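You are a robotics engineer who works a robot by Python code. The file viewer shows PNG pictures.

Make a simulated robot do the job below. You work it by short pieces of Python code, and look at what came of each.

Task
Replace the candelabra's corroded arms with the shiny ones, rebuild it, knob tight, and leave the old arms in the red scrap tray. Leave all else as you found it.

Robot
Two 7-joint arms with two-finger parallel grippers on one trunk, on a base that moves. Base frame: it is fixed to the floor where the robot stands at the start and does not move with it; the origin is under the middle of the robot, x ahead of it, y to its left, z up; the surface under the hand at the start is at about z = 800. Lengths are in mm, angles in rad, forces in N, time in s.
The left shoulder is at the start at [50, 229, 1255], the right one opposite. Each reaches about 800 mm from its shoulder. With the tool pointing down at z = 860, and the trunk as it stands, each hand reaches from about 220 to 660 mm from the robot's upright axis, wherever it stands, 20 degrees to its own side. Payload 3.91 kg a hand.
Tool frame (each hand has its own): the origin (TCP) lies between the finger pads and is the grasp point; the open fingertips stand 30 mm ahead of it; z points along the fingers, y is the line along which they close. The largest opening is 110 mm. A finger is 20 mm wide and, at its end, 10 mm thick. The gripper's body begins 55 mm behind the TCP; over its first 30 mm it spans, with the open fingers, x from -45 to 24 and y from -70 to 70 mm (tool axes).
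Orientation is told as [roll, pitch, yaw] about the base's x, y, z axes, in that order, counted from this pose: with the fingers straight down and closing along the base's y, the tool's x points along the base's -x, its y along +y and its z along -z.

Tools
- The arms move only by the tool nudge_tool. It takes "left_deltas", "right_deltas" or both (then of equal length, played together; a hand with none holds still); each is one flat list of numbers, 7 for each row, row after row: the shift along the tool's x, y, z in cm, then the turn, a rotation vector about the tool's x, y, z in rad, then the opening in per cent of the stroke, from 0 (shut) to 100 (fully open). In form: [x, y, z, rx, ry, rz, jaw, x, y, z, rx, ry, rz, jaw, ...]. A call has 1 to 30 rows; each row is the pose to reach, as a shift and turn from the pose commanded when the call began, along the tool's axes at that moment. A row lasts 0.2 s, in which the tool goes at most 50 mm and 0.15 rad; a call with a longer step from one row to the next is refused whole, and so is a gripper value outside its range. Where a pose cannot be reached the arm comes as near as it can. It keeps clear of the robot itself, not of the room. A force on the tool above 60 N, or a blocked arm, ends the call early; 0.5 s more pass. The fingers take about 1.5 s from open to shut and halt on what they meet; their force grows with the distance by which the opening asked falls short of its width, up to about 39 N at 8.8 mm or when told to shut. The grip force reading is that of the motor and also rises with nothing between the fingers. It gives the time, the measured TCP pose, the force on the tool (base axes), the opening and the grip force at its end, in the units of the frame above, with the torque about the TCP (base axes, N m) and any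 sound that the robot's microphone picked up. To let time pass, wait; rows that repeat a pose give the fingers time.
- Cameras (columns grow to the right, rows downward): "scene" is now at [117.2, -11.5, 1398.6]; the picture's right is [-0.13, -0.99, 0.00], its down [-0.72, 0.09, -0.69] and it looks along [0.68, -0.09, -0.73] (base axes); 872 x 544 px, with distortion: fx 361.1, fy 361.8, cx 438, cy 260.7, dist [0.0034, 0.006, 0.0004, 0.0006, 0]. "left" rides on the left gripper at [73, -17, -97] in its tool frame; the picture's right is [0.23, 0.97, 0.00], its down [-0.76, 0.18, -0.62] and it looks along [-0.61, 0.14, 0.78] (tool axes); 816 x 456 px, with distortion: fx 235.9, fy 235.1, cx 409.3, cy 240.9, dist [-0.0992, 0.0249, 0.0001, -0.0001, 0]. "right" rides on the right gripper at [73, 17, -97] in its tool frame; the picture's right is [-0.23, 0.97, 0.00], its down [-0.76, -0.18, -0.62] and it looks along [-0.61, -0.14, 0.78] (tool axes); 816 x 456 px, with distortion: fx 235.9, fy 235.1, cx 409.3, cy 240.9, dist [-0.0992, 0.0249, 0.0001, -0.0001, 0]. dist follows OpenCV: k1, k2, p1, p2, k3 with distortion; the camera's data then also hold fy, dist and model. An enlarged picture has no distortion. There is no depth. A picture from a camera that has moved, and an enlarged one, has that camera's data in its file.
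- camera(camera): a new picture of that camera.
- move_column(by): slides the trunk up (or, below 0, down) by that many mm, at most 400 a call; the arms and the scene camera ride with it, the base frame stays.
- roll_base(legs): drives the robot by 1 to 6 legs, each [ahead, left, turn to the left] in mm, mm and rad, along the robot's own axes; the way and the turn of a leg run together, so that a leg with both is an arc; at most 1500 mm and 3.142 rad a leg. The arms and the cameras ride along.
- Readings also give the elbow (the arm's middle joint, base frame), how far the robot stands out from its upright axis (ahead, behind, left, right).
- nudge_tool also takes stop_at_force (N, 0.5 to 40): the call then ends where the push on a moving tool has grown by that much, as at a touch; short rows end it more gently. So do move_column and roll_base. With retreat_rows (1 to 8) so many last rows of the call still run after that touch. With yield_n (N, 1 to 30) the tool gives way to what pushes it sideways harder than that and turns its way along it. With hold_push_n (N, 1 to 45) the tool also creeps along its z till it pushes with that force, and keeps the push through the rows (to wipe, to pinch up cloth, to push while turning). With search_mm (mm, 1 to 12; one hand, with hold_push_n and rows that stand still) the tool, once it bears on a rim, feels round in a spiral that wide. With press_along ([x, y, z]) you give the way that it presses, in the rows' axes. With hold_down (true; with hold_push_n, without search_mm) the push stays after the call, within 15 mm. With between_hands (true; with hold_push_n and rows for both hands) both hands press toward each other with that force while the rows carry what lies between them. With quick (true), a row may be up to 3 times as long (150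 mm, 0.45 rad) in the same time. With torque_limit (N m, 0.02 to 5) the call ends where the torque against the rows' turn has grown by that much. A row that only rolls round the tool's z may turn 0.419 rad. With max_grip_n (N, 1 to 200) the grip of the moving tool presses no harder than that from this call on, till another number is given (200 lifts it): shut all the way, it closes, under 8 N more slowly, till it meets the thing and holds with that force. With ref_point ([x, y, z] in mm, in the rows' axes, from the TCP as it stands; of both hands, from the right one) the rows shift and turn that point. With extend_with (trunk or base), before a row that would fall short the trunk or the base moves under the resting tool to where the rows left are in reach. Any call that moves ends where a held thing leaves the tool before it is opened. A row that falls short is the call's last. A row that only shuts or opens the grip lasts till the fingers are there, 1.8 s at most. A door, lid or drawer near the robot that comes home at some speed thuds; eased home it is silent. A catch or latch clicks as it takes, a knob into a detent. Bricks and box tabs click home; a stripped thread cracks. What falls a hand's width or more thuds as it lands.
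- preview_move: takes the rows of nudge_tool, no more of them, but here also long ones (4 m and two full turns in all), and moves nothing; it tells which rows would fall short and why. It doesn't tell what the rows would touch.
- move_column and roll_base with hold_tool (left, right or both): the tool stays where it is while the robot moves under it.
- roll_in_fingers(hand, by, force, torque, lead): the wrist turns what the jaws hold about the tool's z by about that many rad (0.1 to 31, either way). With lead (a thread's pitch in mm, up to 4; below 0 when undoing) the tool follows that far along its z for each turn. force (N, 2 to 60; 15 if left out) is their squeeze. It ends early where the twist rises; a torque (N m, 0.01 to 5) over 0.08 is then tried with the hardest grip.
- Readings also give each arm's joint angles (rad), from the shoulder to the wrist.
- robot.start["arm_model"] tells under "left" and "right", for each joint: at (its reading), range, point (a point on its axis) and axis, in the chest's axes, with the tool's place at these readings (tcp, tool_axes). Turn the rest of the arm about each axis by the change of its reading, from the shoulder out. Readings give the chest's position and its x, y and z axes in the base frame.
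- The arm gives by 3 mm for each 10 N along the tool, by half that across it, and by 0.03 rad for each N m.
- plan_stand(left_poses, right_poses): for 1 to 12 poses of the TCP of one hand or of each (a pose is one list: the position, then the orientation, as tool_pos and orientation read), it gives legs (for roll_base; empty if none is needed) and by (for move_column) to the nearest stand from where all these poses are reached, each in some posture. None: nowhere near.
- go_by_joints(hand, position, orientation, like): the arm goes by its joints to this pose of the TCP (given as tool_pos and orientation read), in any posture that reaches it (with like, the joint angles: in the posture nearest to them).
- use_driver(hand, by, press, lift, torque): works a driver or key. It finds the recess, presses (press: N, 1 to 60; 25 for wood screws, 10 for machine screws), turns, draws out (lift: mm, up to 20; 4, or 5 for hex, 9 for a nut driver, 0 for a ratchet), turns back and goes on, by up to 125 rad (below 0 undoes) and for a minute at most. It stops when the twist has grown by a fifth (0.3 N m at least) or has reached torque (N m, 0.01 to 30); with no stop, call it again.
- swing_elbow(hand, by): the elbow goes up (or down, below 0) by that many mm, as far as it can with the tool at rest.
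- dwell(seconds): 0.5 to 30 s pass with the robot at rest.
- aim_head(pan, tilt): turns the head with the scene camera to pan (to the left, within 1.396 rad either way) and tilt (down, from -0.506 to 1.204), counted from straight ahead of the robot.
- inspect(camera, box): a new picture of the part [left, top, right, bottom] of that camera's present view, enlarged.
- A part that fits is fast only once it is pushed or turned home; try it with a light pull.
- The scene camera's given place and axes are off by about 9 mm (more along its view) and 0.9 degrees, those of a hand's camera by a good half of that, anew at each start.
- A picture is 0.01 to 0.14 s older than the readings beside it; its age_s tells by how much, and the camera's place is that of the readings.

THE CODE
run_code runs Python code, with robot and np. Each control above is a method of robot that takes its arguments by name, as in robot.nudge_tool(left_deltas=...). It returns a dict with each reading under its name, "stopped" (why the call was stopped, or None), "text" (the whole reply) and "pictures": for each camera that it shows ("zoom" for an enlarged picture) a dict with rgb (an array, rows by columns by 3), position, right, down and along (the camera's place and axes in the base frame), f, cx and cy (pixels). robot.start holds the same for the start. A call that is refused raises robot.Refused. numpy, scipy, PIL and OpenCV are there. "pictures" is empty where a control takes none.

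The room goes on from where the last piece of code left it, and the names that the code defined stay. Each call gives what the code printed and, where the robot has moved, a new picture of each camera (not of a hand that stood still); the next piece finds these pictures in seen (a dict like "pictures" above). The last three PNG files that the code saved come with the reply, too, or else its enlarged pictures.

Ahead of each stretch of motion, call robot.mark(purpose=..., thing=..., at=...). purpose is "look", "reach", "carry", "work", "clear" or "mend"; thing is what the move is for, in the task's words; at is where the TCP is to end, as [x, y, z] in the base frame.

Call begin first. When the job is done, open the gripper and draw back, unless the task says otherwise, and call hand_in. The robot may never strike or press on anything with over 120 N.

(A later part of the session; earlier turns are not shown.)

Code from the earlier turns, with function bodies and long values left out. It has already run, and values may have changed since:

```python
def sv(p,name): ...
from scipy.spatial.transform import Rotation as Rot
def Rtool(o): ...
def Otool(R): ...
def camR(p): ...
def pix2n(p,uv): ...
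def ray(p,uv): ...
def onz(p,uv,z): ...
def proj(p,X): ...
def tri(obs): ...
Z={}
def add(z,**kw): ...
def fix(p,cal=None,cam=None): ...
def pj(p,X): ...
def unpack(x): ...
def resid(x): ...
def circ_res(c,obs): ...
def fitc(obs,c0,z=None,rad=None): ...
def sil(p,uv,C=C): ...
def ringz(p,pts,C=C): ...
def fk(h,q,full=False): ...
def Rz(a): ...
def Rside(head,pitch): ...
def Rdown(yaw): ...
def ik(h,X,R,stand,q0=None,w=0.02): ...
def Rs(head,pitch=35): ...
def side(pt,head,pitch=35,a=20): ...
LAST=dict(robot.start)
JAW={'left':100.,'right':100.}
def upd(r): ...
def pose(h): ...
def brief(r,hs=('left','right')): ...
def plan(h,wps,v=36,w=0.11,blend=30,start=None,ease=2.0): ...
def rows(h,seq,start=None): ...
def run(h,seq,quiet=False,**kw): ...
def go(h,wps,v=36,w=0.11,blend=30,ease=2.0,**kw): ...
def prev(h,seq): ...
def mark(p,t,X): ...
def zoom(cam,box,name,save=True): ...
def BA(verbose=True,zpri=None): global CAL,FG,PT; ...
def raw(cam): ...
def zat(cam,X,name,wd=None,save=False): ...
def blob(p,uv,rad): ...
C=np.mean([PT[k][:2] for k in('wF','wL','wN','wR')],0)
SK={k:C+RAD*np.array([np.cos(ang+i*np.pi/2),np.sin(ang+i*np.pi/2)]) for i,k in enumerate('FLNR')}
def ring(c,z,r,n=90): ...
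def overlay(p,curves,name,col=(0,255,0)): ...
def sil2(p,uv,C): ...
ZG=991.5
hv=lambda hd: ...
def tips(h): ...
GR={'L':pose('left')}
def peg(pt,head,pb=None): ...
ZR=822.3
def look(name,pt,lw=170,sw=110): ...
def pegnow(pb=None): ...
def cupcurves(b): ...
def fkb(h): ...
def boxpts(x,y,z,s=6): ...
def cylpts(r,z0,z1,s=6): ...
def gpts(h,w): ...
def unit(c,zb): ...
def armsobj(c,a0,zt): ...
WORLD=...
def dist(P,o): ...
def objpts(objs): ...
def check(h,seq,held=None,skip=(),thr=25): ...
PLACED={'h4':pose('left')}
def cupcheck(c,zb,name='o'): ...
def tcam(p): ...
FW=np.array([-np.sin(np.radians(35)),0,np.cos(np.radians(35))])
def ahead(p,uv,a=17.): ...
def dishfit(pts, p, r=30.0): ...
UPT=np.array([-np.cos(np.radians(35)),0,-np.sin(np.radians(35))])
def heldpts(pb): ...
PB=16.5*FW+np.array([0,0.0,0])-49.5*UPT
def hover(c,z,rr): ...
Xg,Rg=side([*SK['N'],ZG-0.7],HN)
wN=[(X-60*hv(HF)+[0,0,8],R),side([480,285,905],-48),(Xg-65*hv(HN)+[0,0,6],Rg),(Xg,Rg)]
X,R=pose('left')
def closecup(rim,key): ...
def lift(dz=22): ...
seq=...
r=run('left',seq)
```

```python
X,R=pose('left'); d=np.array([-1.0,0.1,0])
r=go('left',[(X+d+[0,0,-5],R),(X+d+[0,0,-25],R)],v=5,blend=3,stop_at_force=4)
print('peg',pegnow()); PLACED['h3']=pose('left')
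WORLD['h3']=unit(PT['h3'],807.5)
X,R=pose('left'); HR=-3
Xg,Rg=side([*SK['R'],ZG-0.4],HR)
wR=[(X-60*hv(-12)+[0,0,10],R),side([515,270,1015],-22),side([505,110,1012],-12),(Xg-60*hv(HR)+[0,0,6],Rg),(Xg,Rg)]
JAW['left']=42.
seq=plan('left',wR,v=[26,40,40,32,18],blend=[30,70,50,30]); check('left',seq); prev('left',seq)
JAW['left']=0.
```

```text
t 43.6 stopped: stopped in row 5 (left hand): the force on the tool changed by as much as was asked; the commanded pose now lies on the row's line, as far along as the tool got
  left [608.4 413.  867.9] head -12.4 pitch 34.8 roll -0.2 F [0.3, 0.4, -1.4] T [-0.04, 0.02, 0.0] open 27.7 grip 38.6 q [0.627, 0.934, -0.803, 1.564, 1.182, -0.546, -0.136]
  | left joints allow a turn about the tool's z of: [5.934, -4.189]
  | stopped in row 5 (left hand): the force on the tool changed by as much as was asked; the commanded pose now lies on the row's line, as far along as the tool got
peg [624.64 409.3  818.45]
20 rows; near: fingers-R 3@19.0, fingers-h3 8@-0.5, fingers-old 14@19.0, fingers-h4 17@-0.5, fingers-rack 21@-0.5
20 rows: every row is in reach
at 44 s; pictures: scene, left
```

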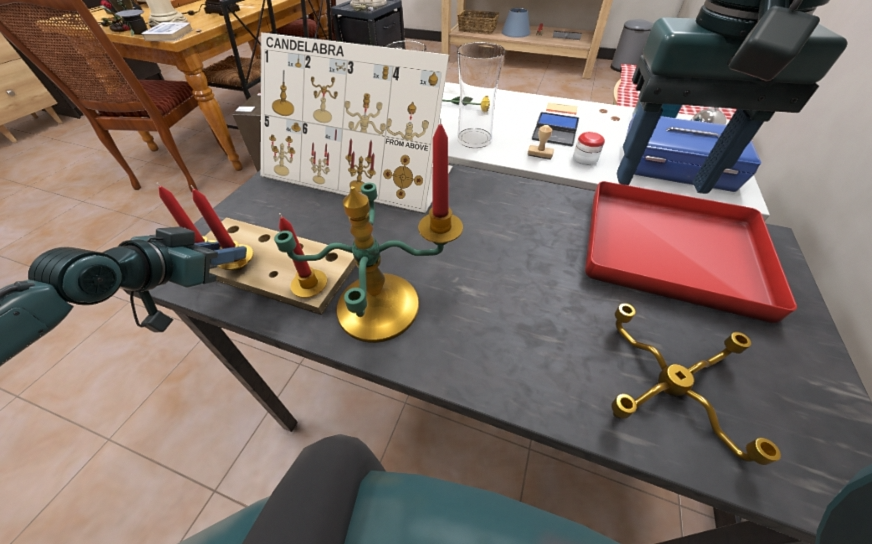

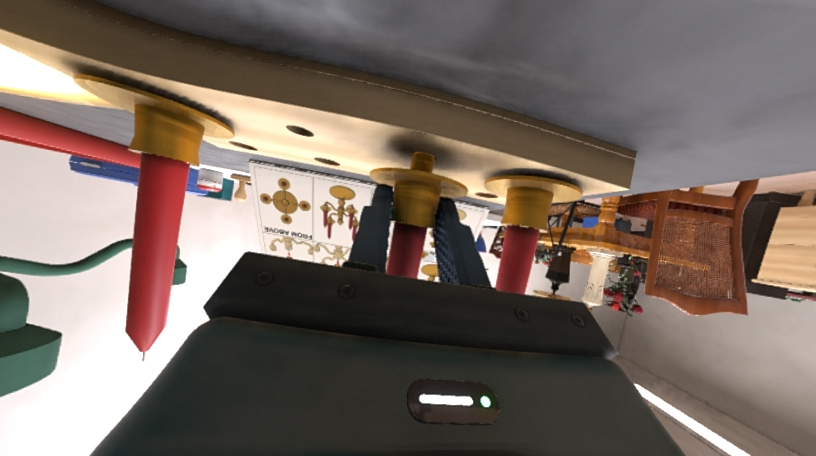

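```python
WORLD.pop('h3')
b=pegnow()+[0,0,1.7]
a_=zat('left',b+[0,0,4],'kl',110,True); overlay(a_,[ring(b,b[2]+2,6.8),ring(PT['h3'],ZR,7.9)],'ol')
b_=zat('scene',b+[0,0,10],'ks',110); overlay(b_,[ring(b,b[2]+20.8,30),ring(PT['h3'],ZR,7.9),ring(PT['h2'],ZR,7.9),ring(PT['H2'],ZR,11.3)],'os')
```

```text
at 44 s; pictures: kl.png, ol.png, os.png
```

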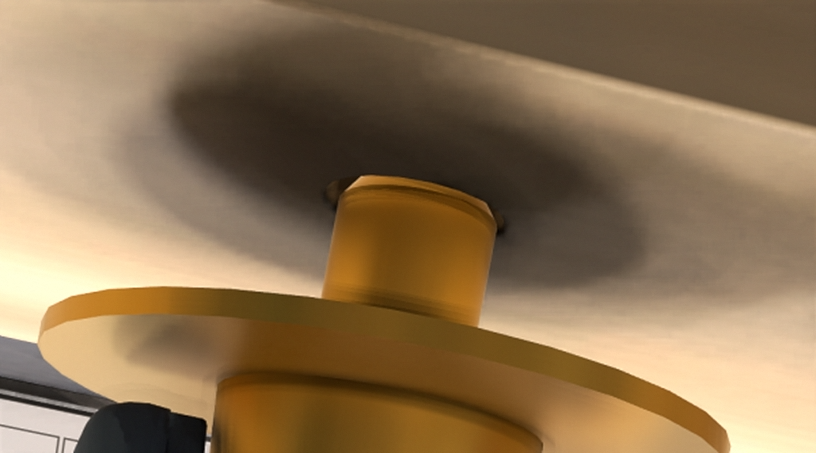

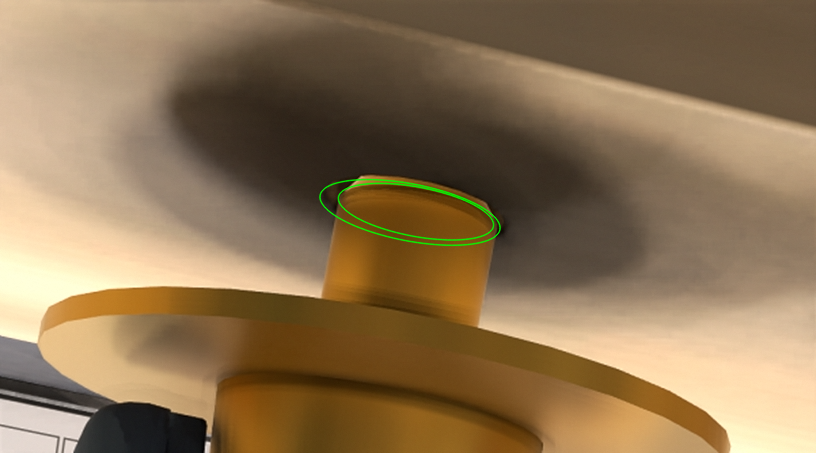

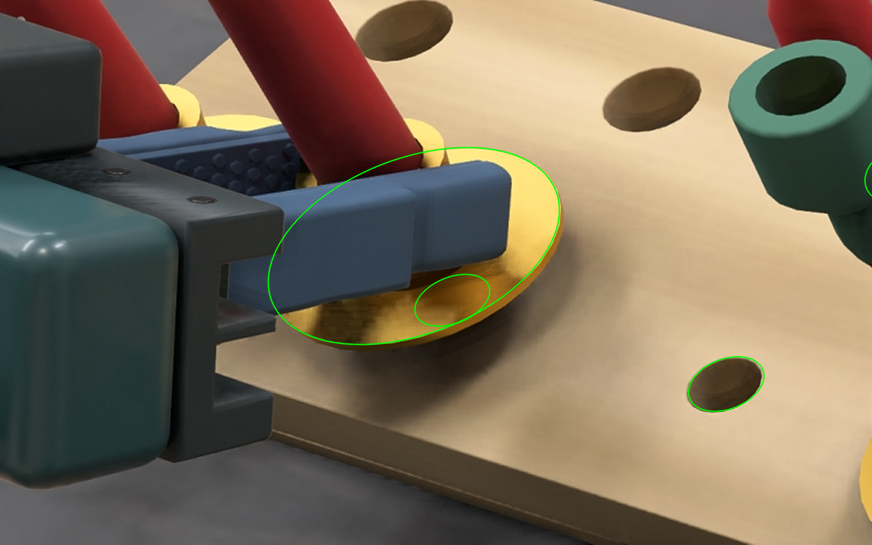

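```python
X,R=pose('left'); d=-1.4*hv(-12)+[0,-0.2,0]
r=go('left',[(X+d+[0,0,0.3],R),(X+d+[0,0,-16],R)],v=[2,5],blend=0.5,stop_at_force=4)
print('peg',pegnow()+[0,0,1.7])
a_=zat('left',pegnow()+[0,0,20],'kl',150,True)
```

```text
t 45.4 stopped: stopped in row 6 (left hand): the force on the tool changed by as much as was asked; the commanded pose now lies on the row's line, as far along as the tool got
  left [608.  414.4 857.3] head -12.3 pitch 34.8 roll -0.1 F [0.3, -0.1, 0.2] T [0.03, 0.04, 0.01] open 27.7 grip 39.2 q [0.609, 0.925, -0.808, 1.545, 1.187, -0.522, -0.159]
  | left joints allow a turn about the tool's z of: [5.934, -4.189]
  | stopped in row 6 (left hand): the force on the tool changed by as much as was asked; the commanded pose now lies on the row's line, as far along as the tool got
peg [624.25 410.78 809.55]
at 45 s; pictures: scene, left, kl.png
```

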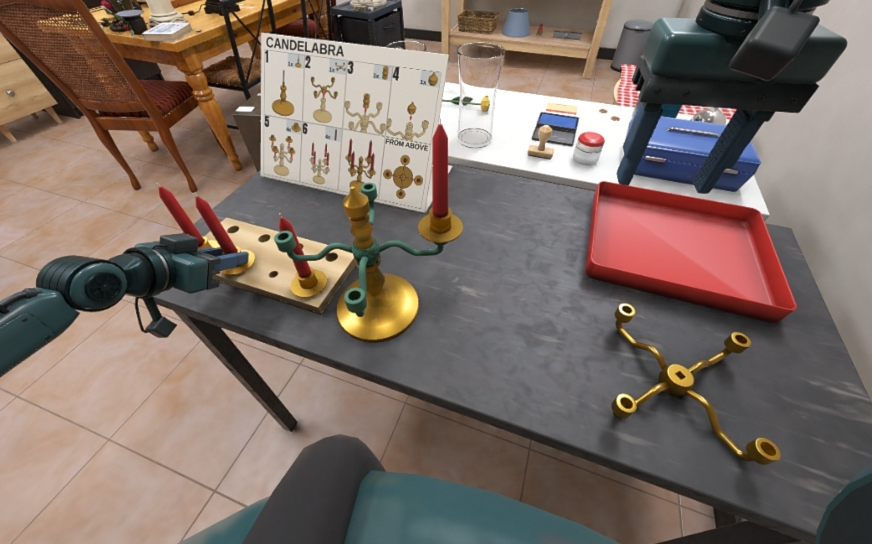

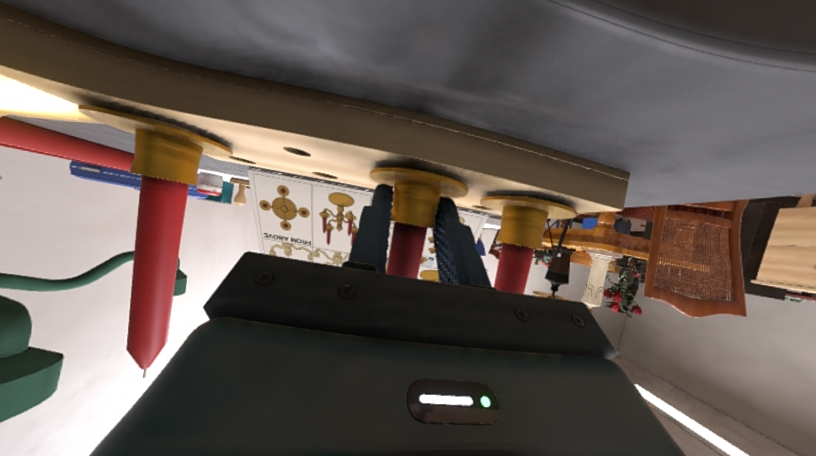

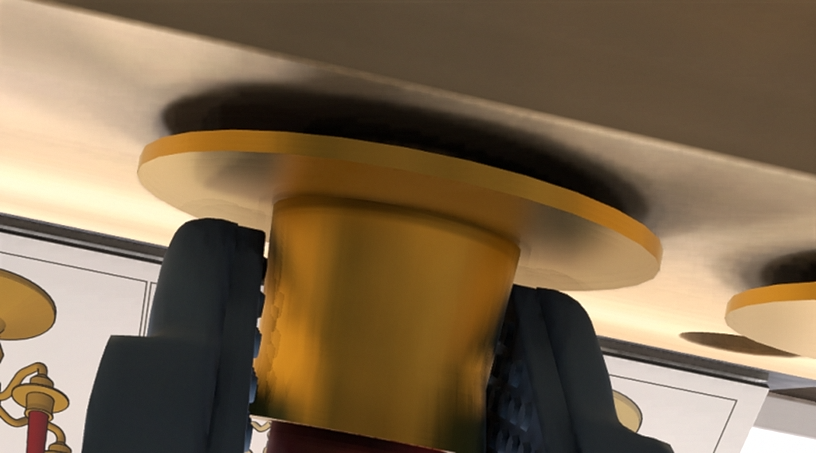

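```python
PLACED['h3']=pose('left'); WORLD['h3']=unit(PT['h3'],807.5)
X,R=pose('left')
wR[0]=(X-60*hv(-12)+[0,0,10],R)
JAW['left']=42.; seq=plan('left',wR,v=[26,40,40,32,18],blend=[30,70,50,30]); check('left',seq)
mark('clear','near cup in the rack',X)
r=run('left',[(X,R,42)],quiet=True)
mark('reach','right cup with its candle',Xg)
r=go('left',wR,v=[26,40,40,32,18],blend=[30,70,50,30])
print(Xg); cupcheck(SK['R'],953.2)
```

```text
20 rows; near: fingers-R 3@19.0, fingers-h3 4@-0.5, fingers-h4 9@-0.5, fingers-rack 10@-0.5, fingers-old 14@19.0
t 50.7 stopped: None
  left [592.8  38.1 999.6] head -2.7 pitch 35.2 roll 0.1 F [-0.8, -0.4, 0.1] T [0.01, 0.01, 0.0] open 45.7 grip 0.1 q [0.908, 0.12, -1.127, 1.977, 0.15, -1.606, 0.953]
  | left joints allow a turn about the tool's z of: [5.585, -1.571]
[ 592.77   41.65 1002.57]
model cup ahead 16.2 left 3.5
at 51 s; pictures: scene, left, ol.png, os.png
```

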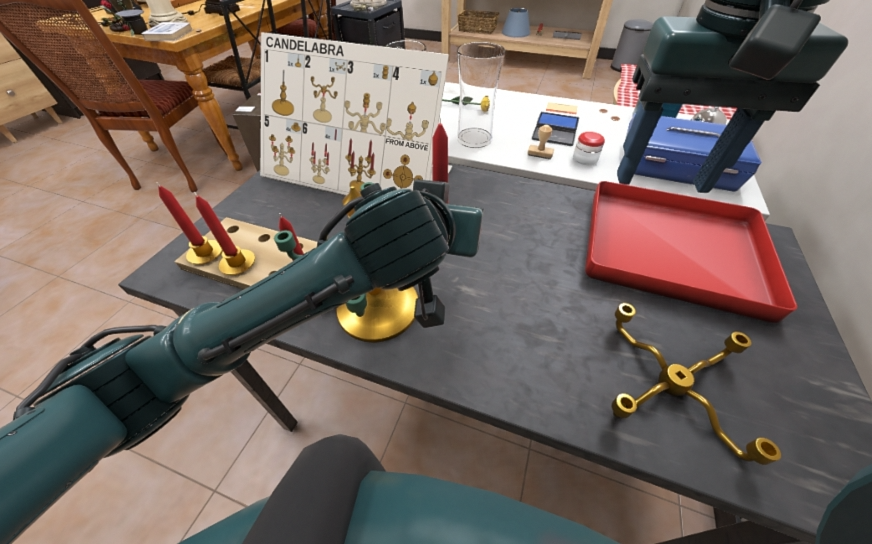

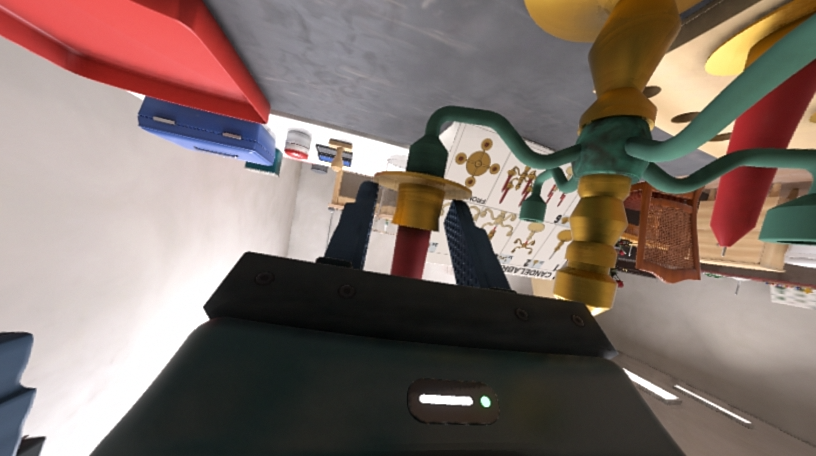

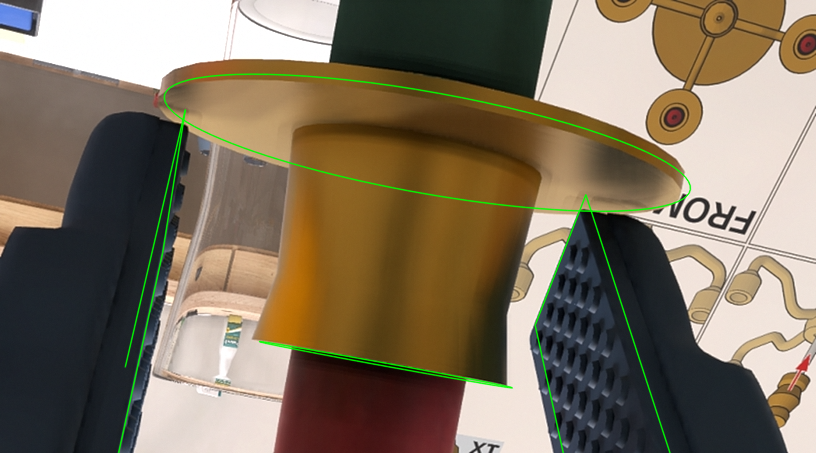

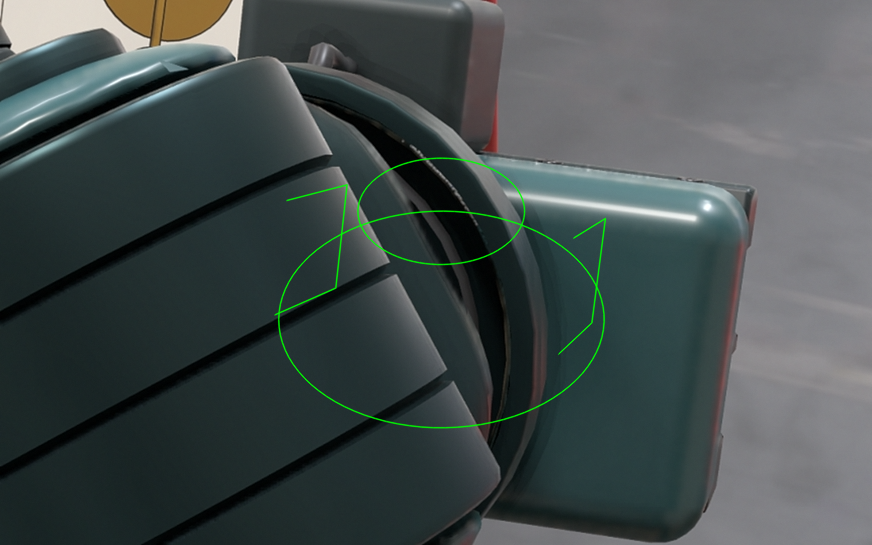

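```python
def closecup(rim,key,hz=-3.6):
    now=ahead(Z['cl'],rim); dy=now.mean(0)[1]-1.0; dz=now.mean(0)@UPT-hz; print('dy',dy,'rim width',now[1,1]-now[0,1],'dz',dz)
    X,R=pose('left'); Xc=X+dy*R[:,1]+[0,0,dz]
    r=run('left',[(Xc,R,38),(Xc,R,0)]); GR[key]=pose('left'); return r
r=closecup([(253,339),(506,385)],'R')
mark('carry','right cup with its candle',peg([*PT['h2'][:2],ZR-14],-14)[0])
if 24<r['left_opening']<30:
    r=lift(); WORLD.pop('R',None)
    a=zat('left',[*SK['R'],985],'kl',170,True)
    PB=16.7*FW-48.2*UPT
    w=[peg([575,42,995],-3),peg([505,90,1002],-12),peg([505,250,1000],-20),peg([575,345,950],-16),peg([*PT['h2'][:2],ZR+50],-14),peg([*PT['h2'][:2],ZR+8],-14)]
    seq=plan('left',w,v=[26,34,38,38,34,20],blend=[20,50,60,40,30]); check('left',seq,heldpts(PB)); prev('left',seq)
```

```text
dy 2.718393118465853 rim width 30.58434527475922 dz 1.9178180901137512
t 51.4 stopped: None
  left [ 593.8   41.6 1001.1] head -2.6 pitch 35.2 roll 0.2 F [-0.4, -0.4, 0.8] T [-0.01, 0.02, -0.03] open 27.3 grip 39.2 q [0.909, 0.127, -1.121, 1.983, 0.155, -1.606, 0.948]
  | left joints allow a turn about the tool's z of: [5.585, -1.571]
t 53.1 stopped: None
  left [ 591.5   43.  1024.1] head -2.6 pitch 35.2 roll 0.2 F [-0.4, 0.5, -1.0] T [0.03, 0.04, -0.02] open 26.8 grip 38.8 q [0.944, 0.106, -1.084, 1.993, 0.19, -1.656, 0.929]
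  | left joints allow a turn about the tool's z of: [5.585, -1.571]
18 rows; near: held-rack 8@17.0, held-old 9@-0.5, held-h1 24@17.0, held-h3 24@17.0
18 rows: every row is in reach
at 53 s; pictures: scene, left, kl.png
```

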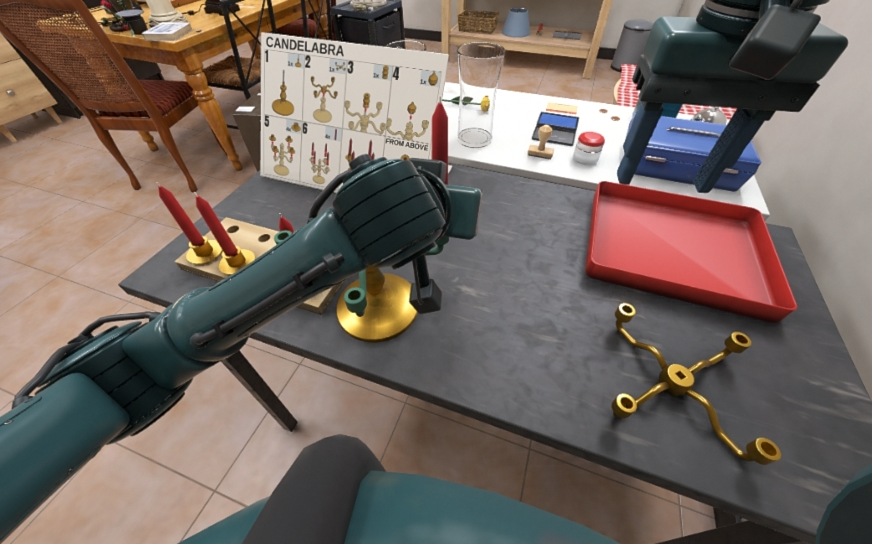

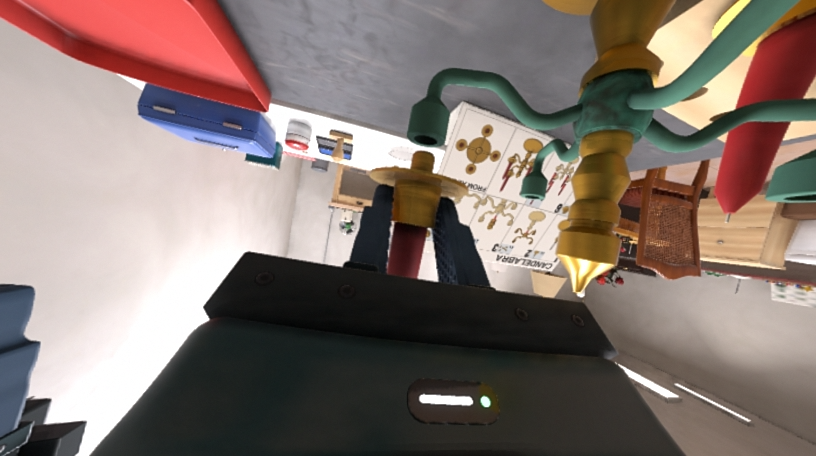

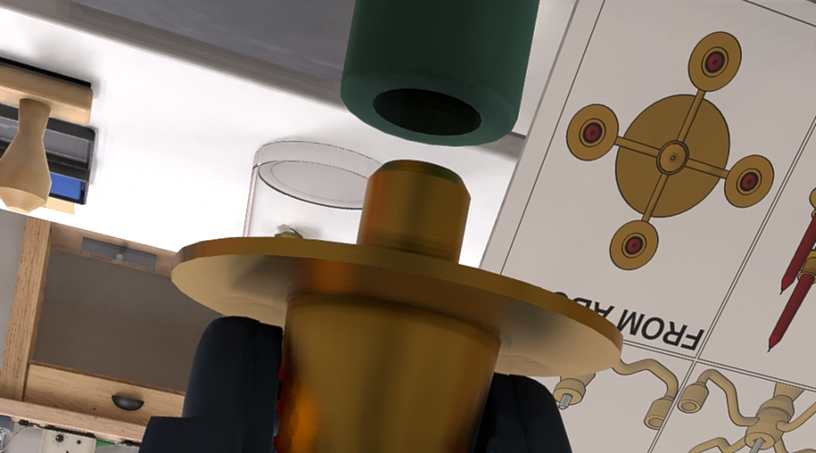

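```python
def meas(h): return np.array(LAST[h+'_tool_pos'],float),Rtool(LAST[h+'_orientation'])
EST={h:meas(h) for h in('left','right')}
EST['left']=(np.array([592.5,42.0,1023.4]),EST['left'][1])
def pose(h): return EST[h][0].copy(),EST[h][1].copy()
def blendpose(h,pred,g=0.4,free=None):
    Xm,Rm=meas(h); e=Xm-pred[0]; d=g*e
    if free is not None: d=d+(1-g)*(e@free)*free
    if np.linalg.norm(e-(0 if free is None else (e@free)*free))>4: d=e
    er=Rot.from_matrix(pred[1].T@Rm).as_rotvec(); gr=0.35 if np.linalg.norm(er)<0.015 else 1
    EST[h]=(pred[0]+d,pred[1]@Rot.from_rotvec(gr*er).as_matrix())
def run(h,seq,quiet=False,**kw):
    assert len(seq)<=30,len(seq)
    X0,_=pose(h); r=upd(robot.nudge_tool(**{h+'_deltas':rows(h,seq)},**kw)); JAW[h]=seq[-1][2]
    dist_=np.linalg.norm(seq[-1][0]-X0)
    if any(k in kw for k in('yield_n','hold_push_n')): EST[h]=meas(h)
    elif r['stopped'] is None: blendpose(h,seq[-1],0.6 if dist_>100 else 0.35)
    else:
        d=seq[-1][0]-(seq[-3][0] if len(seq)>2 else X0); n=np.linalg.norm(d)
        if n>1e-3: blendpose(h,seq[-1],0.35,d/n)
        else: EST[h]=meas(h)
    if not quiet: brief(r,(h,)); print('  est',EST[h][0],'aim',seq[-1][0])
    return r
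seq=plan('left',w,v=[26,34,38,38,34,20],blend=[20,50,60,40,30])
r=run('left',seq); hover(PT['h2'],ZR,7.9)
```

```text
t 57.0 stopped: None
  left [596.2 341.5 878.4] head -14.1 pitch 34.7 roll 0.1 F [0.7, 0.2, -1.5] T [0.0, -0.02, 0.02] open 26.8 grip 39.4 q [0.45, 0.81, -0.607, 1.778, 0.873, -0.721, 0.042]
  | left joints allow a turn about the tool's z of: [5.411, -3.84]
  est [595.56 340.91 878.44] aim [594.6  340.04 878.5 ]
peg by model [611.85 336.86 830.27] hole [610.81 336.   822.31]
at 57 s; pictures: scene, left, ol.png, os.png
```

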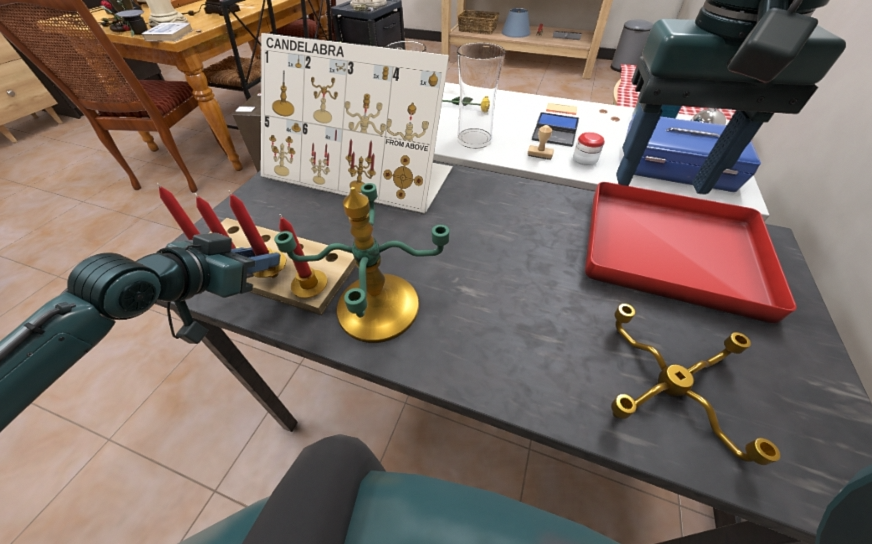

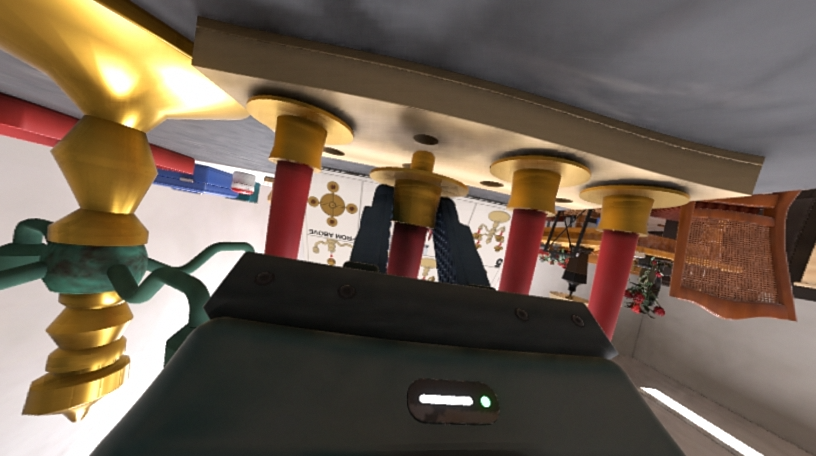

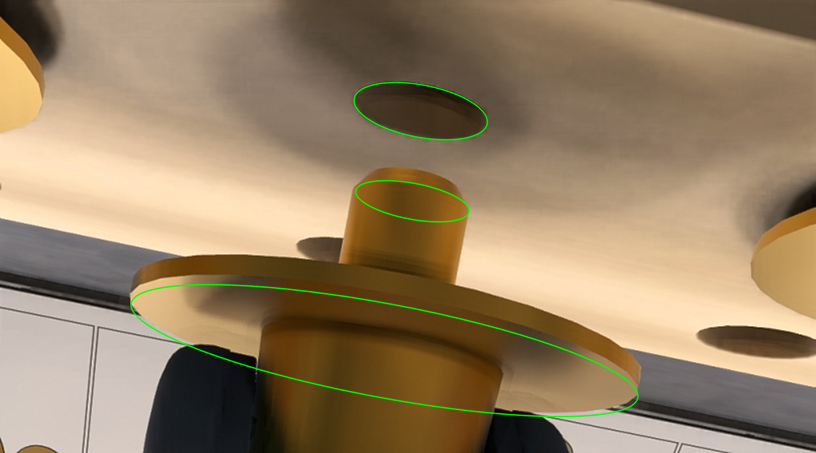

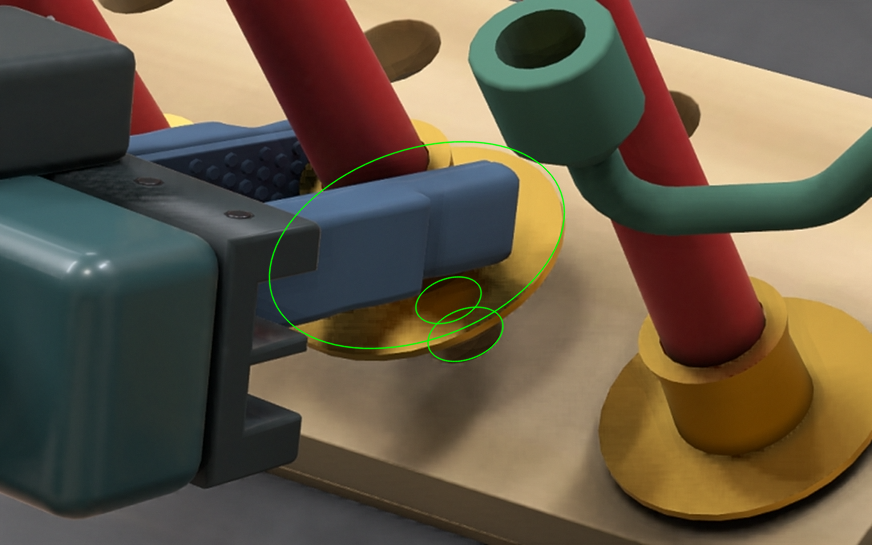

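```python
X,R=pose('left'); d=-0.8*R[:,1]-0.8*hv(-14)
r=go('left',[(X+d+[0,0,-5],R),(X+d+[0,0,-27],R)],v=5,blend=3,stop_at_force=4)
print('peg',pegnow())
a_=zat('left',pegnow()+[0,0,20],'kl',150,True)
b=zoom('scene',[335,175,460,325],'s5')
overlay(b,[ring(SK[k],968.3,7.25) for k in 'FNR']+[ring(C,1023,15.3),np.array([[*C,1042]])],'os')
```

```text
t 59.2 stopped: stopped in row 8 (left hand): the force on the tool changed by as much as was asked; the commanded pose now lies on the row's line, as far along as the tool got
  left [596.1 340.6 856.3] head -13.9 pitch 34.7 roll 0.1 F [-0.8, 0.6, 0.2] T [0.0, 0.02, 0.01] open 26.8 grip 39.2 q [0.426, 0.791, -0.623, 1.737, 0.86, -0.67, 0.017]
  | left joints allow a turn about the tool's z of: [5.411, -3.665]
  | stopped in row 8 (left hand): the force on the tool changed by as much as was asked; the commanded pose now lies on the row's line, as far along as the tool got
  est [595.12 340.43 856.3 ] aim [594.59 340.33 851.44]
peg [611.47 336.39 808.15]
at 59 s; pictures: scene, left, kl.png, s5.png, os.png
```

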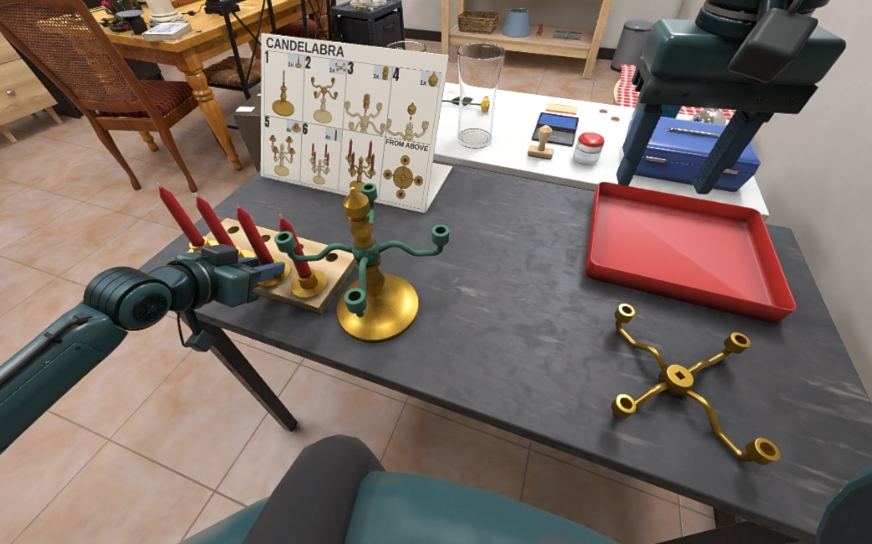

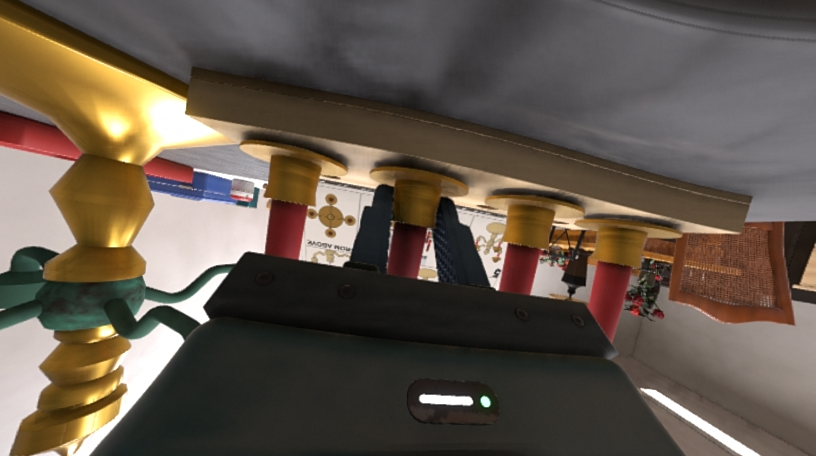

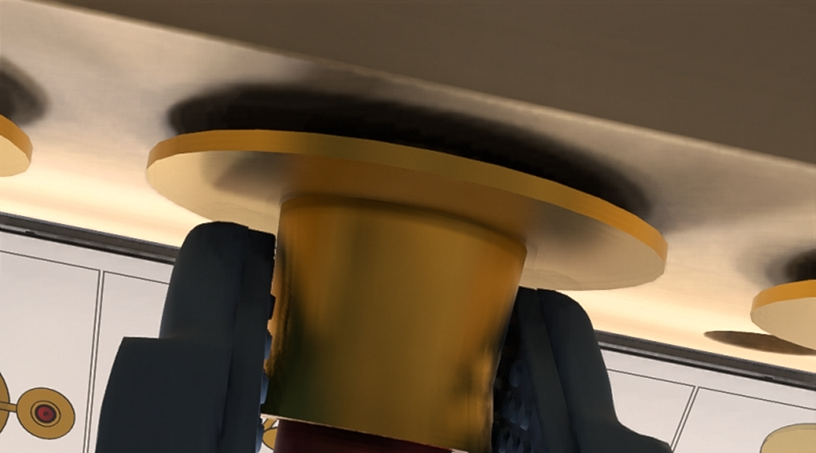

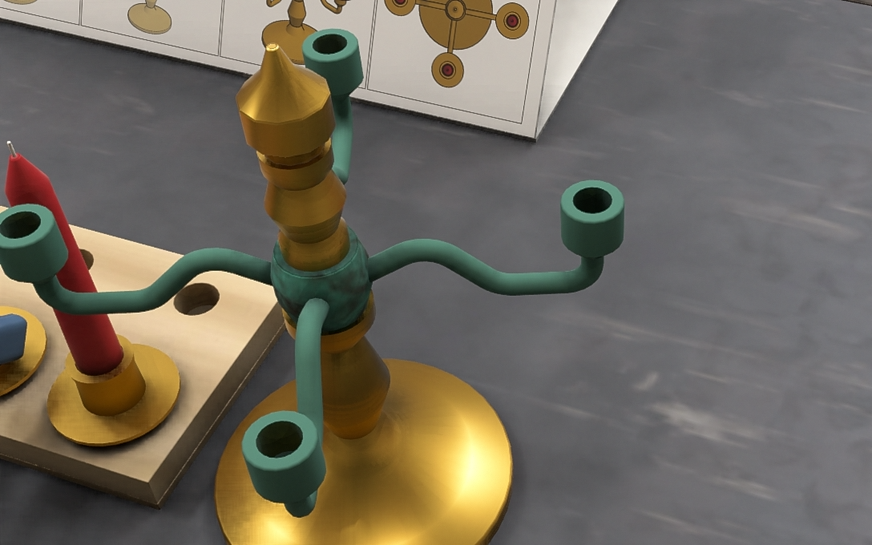

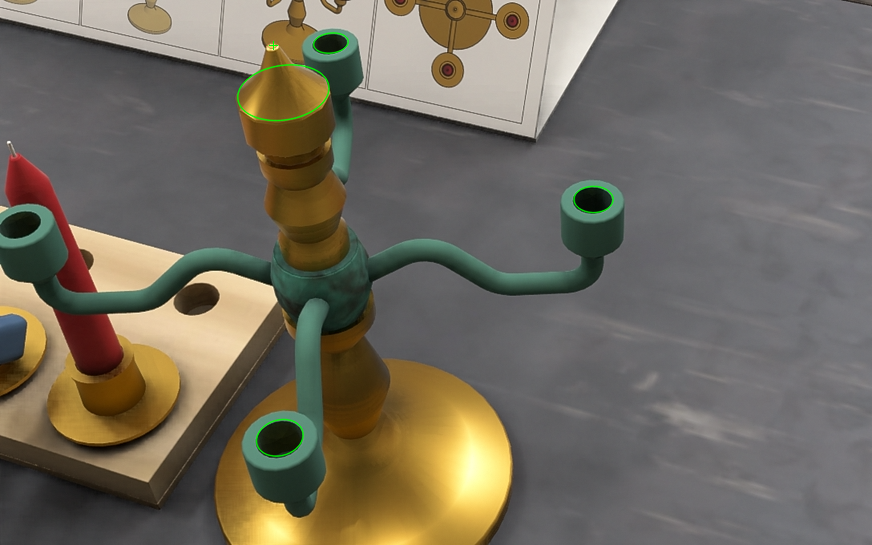

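```python
PLACED['h2']=pose('left'); WORLD['h2']=unit(PT['h2'],807.5)
def run2(sl,sr,**kw):
    n=max(len(sl),len(sr)); sl=sl+[sl[-1]]*(n-len(sl)); sr=sr+[sr[-1]]*(n-len(sr)); assert n<=30
    r=upd(robot.nudge_tool(left_deltas=rows('left',sl),right_deltas=rows('right',sr),**kw))
    for h,s in(('left',sl),('right',sr)):
        JAW[h]=s[-1][2]
        if r['stopped'] is None: blendpose(h,s[-1],0.6)
        else: EST[h]=meas(h)
    brief(r); print('  est',EST['left'][0],EST['right'][0],'aim',sl[-1][0],sr[-1][0]); return r
X,R=pose('left'); HH=-45
Xh,Rh=side([*SK['N'],960],HH)
wl=[(X-60*hv(-14)+[0,0,10],R),side([480,290,910],-35),(Xh-60*hv(HH)+[0,0,4],Rh,40),(Xh,Rh,40)]
JAW['left']=42.; sl=plan('left',wl,v=[26,38,38,18],blend=[30,50,30]); check('left',sl); prev('left',sl); JAW['left']=0.
YK=-32.6; RK=Rdown(YK)
wr=[([*C,1112],RK,46),([*C,1036],RK,46)]
sr=plan('right',wr,v=[34,18],blend=28); check('right',sr); prev('right',sr)
```

```text
15 rows; near: fingers-h2 3@-0.5, fingers-rack 9@-0.5, fingers-old 10@13.5, fingers-h3 10@0.0, fingers-h1 11@-0.5
15 rows: every row is in reach
16 rows; near: fingers-col 9@12.0
16 rows: every row is in reach
at 59 s; pictures: scene
```

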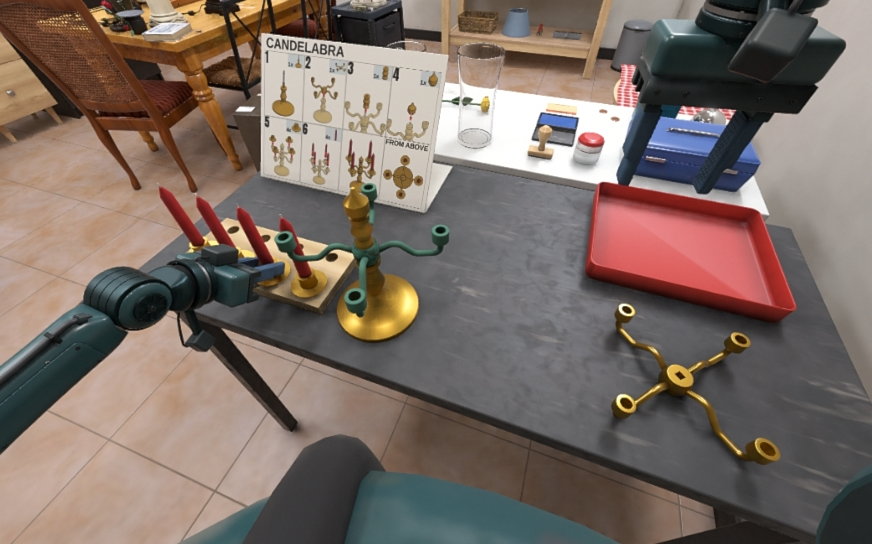

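```python
X,R=pose('left')
mark('clear','right cup in the rack',X)
r=run('left',[(X,R,42)],quiet=True)
sl=plan('left',wl,v=[26,38,38,18],blend=[30,50,30]); sr=plan('right',wr,v=[34,18],blend=28)
mark('reach','knob, with the left hand steadying the old arms',[*C,1036])
r=run2(sl,sr)
a=zat('left',[*SK['N'],960],'cl',150); overlay(a,[ring(SK['N'],968.3,11.7),ring(SK['N'],968.3,7.25)]+tips('left'),'ol')
a=zat('right',[*C,1020],'cr',170); overlay(a,[ring(C,1023,15.3),np.array([[*C,1042]])]+tips('right'),'or')
a=zat('scene',[*C,1020],'cs',120); overlay(a,[ring(C,1023,15.3),np.array([[*C,1042]])]+tips('right'),'os')
```

```text
t 63.6 stopped: None
  left [472.6 132.8 971.4] head -45.3 pitch 35.1 roll -0.3 F [-0.9, -0.4, 0.6] T [-0.02, -0.02, -0.01] open 43.4 grip 0.1 q [0.548, 0.799, -0.749, 2.361, 0.988, -1.025, 0.094]
  right [ 587.4  144.5 1034.9] ori [ -0.11   0.11 -32.77] F [0.0, 0.5, -0.2] T [-0.03, 0.01, -0.03] open 50.4 grip 0.2 q [2.002, 0.026, -1.988, 1.248, -1.021, 1.363, -1.206]
  | left joints allow a turn about the tool's z of: [5.061, -3.491]
  | right joints allow a turn about the tool's z of: [4.538, -1.745]
  est [472.48 132.85 971.43] [ 587.15  144.18 1035.34] aim [472.29 132.91 971.47] [ 586.77  143.69 1036.  ]
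at 64 s; pictures: scene, right, left, ol.png, or.png, os.png
```

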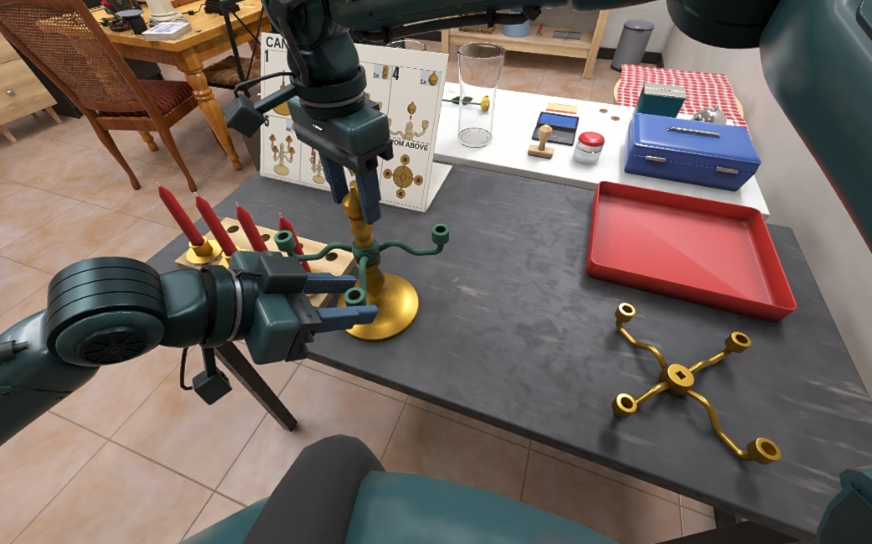

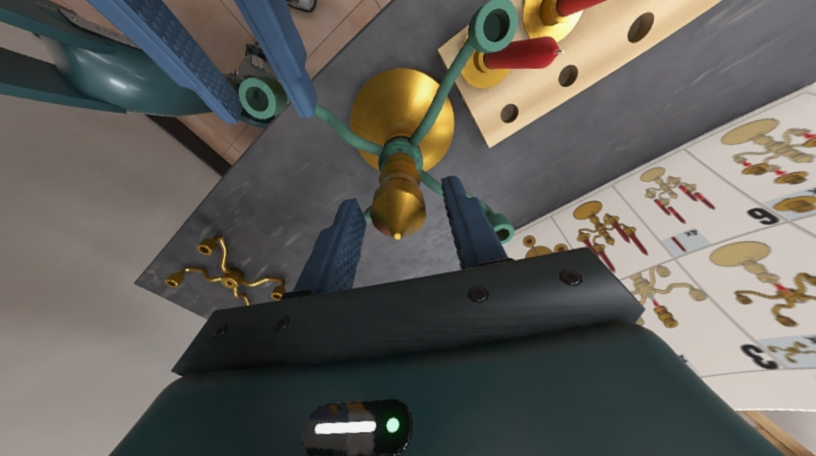

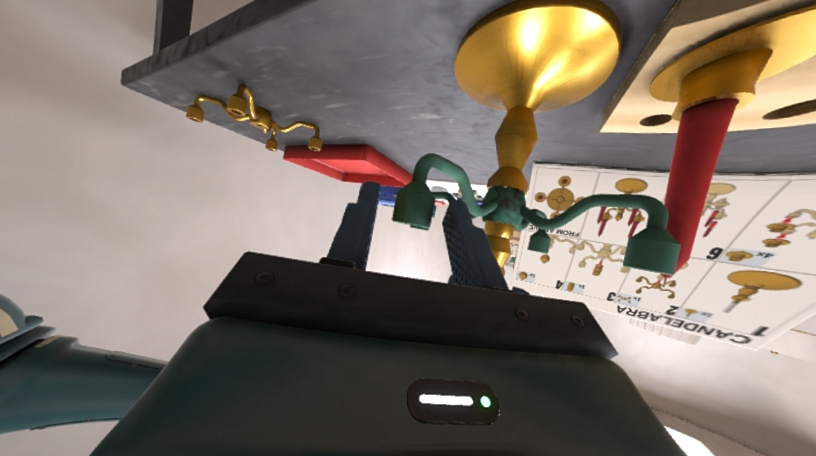

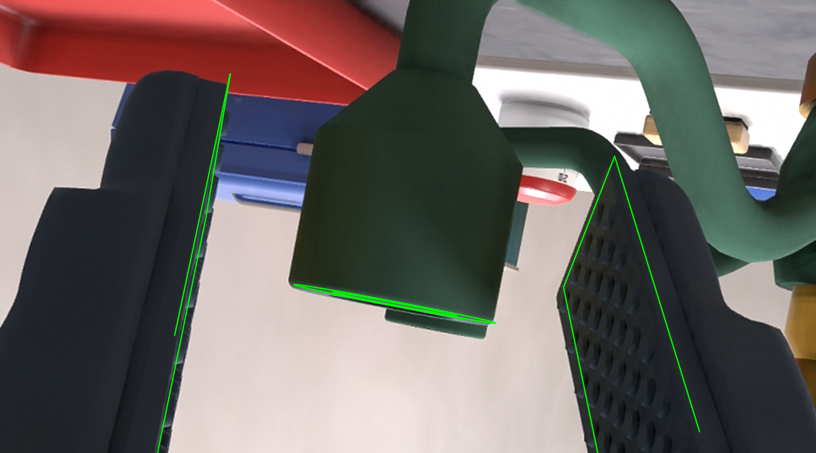

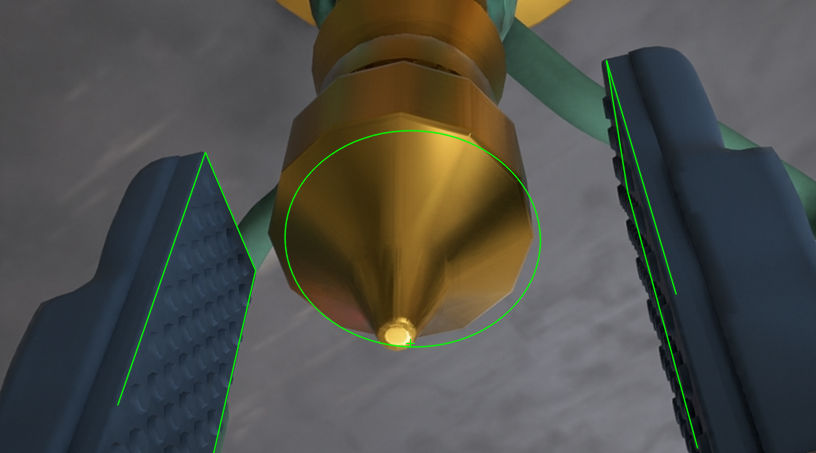

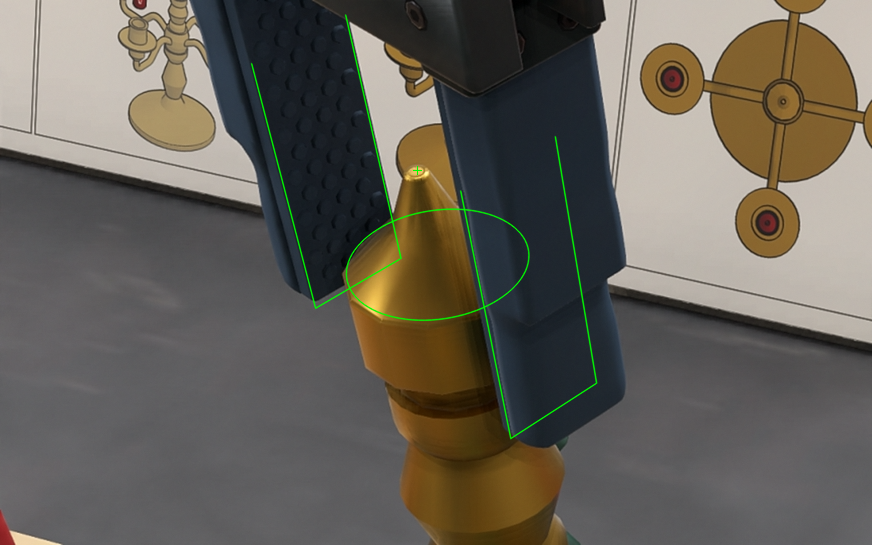

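```python
q=tcam(Z['cr']); X,R=pose('right')
V=[(401,113),(470,133),(519,177),(531,236),(514,290),(465,328),(330,325),(289,288),(268,233),(279,178),(330,133)]
for zt in(X[2]-1024,X[2]-1023,X[2]-1022):
    print(zt,fitc([(q,V)],[0,0,zt,15],z=zt),onz(q,(397,335),zt-19))
print('fingertips',onz(q,[(205,152),(255,270),(607,60)],30.3))
print('socket',ahead(Z['cl'],[(290,284),(494,322)]).mean(0))
```

```text
11.340000000000146 (array([ 2.53, -1.19, 11.34, 15.64]), np.float64(0.15117286577960892)) [[ 2.5  -1.09 -7.66]]
12.340000000000146 (array([ 1.93, -1.38, 12.34, 15.79]), np.float64(0.15255259163854923)) [[ 1.76 -1.31 -6.66]]
13.340000000000146 (array([ 1.32, -1.57, 13.34, 15.93]), np.float64(0.15393231749749162)) [[ 1.03 -1.54 -5.66]]
fingertips [[  9.74 -26.16  30.3 ]
 [ -9.36 -26.16  30.3 ]
 [  9.85  26.77  30.3 ]]
socket [-6.92  0.88 15.9 ]
at 64 s; pictures: none, as the robot has not moved
```

```python
Xl,Rl=pose('left'); X,R=pose('right'); Xk=X+R@[1.7,-1.6,0.5]
r=run2([(Xl,Rl,30),(Xl,Rl,0),(Xl,Rl,0),(Xl,Rl,0)],[(Xk,R,40),(Xk,R,30),(Xk,R,0),(Xk,R,0)])
KN0=pose('right')
a=zoom('right',[330,150,470,260],'cr0')
mark('work','knob',Xk)
X,R=pose('right')
def spin(R,a): return R@Rot.from_rotvec([0,0,a]).as_matrix()
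r=run('right',[(X,spin(R,-0.025),0),(X,spin(R,-0.05),0),(X,spin(R,-0.05),0),(X,spin(R,-0.05),0)],torque_limit=1.5); brief(r,('left',))
a=zoom('right',[330,150,470,260],'cr1')
```

```text
t 65.3 stopped: None
  left [472.6 132.7 971.5] head -45.3 pitch 35.1 roll -0.3 F [-0.2, -1.0, -0.3] T [-0.02, -0.01, 0.0] open 23.4 grip 38.7 q [0.548, 0.799, -0.749, 2.361, 0.99, -1.025, 0.094]
  right [ 585.5  142.2 1034.8] ori [ -0.11   0.11 -32.77] F [-0.5, -0.2, 0.1] T [-0.04, -0.01, -0.01] open 30.9 grip 38.9 q [2.004, 0.028, -1.986, 1.257, -1.021, 1.361, -1.199]
  | left joints allow a turn about the tool's z of: [5.061, -3.491]
  | right joints allow a turn about the tool's z of: [4.538, -1.92]
  est [472.55 132.76 971.47] [ 585.24  142.82 1034.82] aim [472.48 132.85 971.43] [ 584.85  143.75 1034.84]
t 66.2 stopped: None
  right [ 585.5  142.2 1034.8] ori [ -0.11   0.06 -29.91] F [-0.1, -0.2, 0.0] T [-0.02, -0.02, -0.03] open 30.9 grip 38.9 q [2.0, 0.031, -1.979, 1.257, -1.028, 1.367, -1.244]
  | right joints allow a turn about the tool's z of: [4.538, -1.745]
  est [ 585.33  142.6  1034.81] aim [ 585.24  142.82 1034.82]
t 66.2 stopped: None
  left [472.6 132.7 971.5] head -45.3 pitch 35.1 roll -0.3 F [-1.4, -1.2, 0.9] T [0.0, 0.02, -0.02] open 23.4 grip 38.9 q [0.548, 0.799, -0.749, 2.363, 0.988, -1.025, 0.094]
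  | right joints allow a turn about the tool's z of: [4.538, -1.745]
at 66 s; pictures: scene, right, left, cr0.png, cr1.png
```

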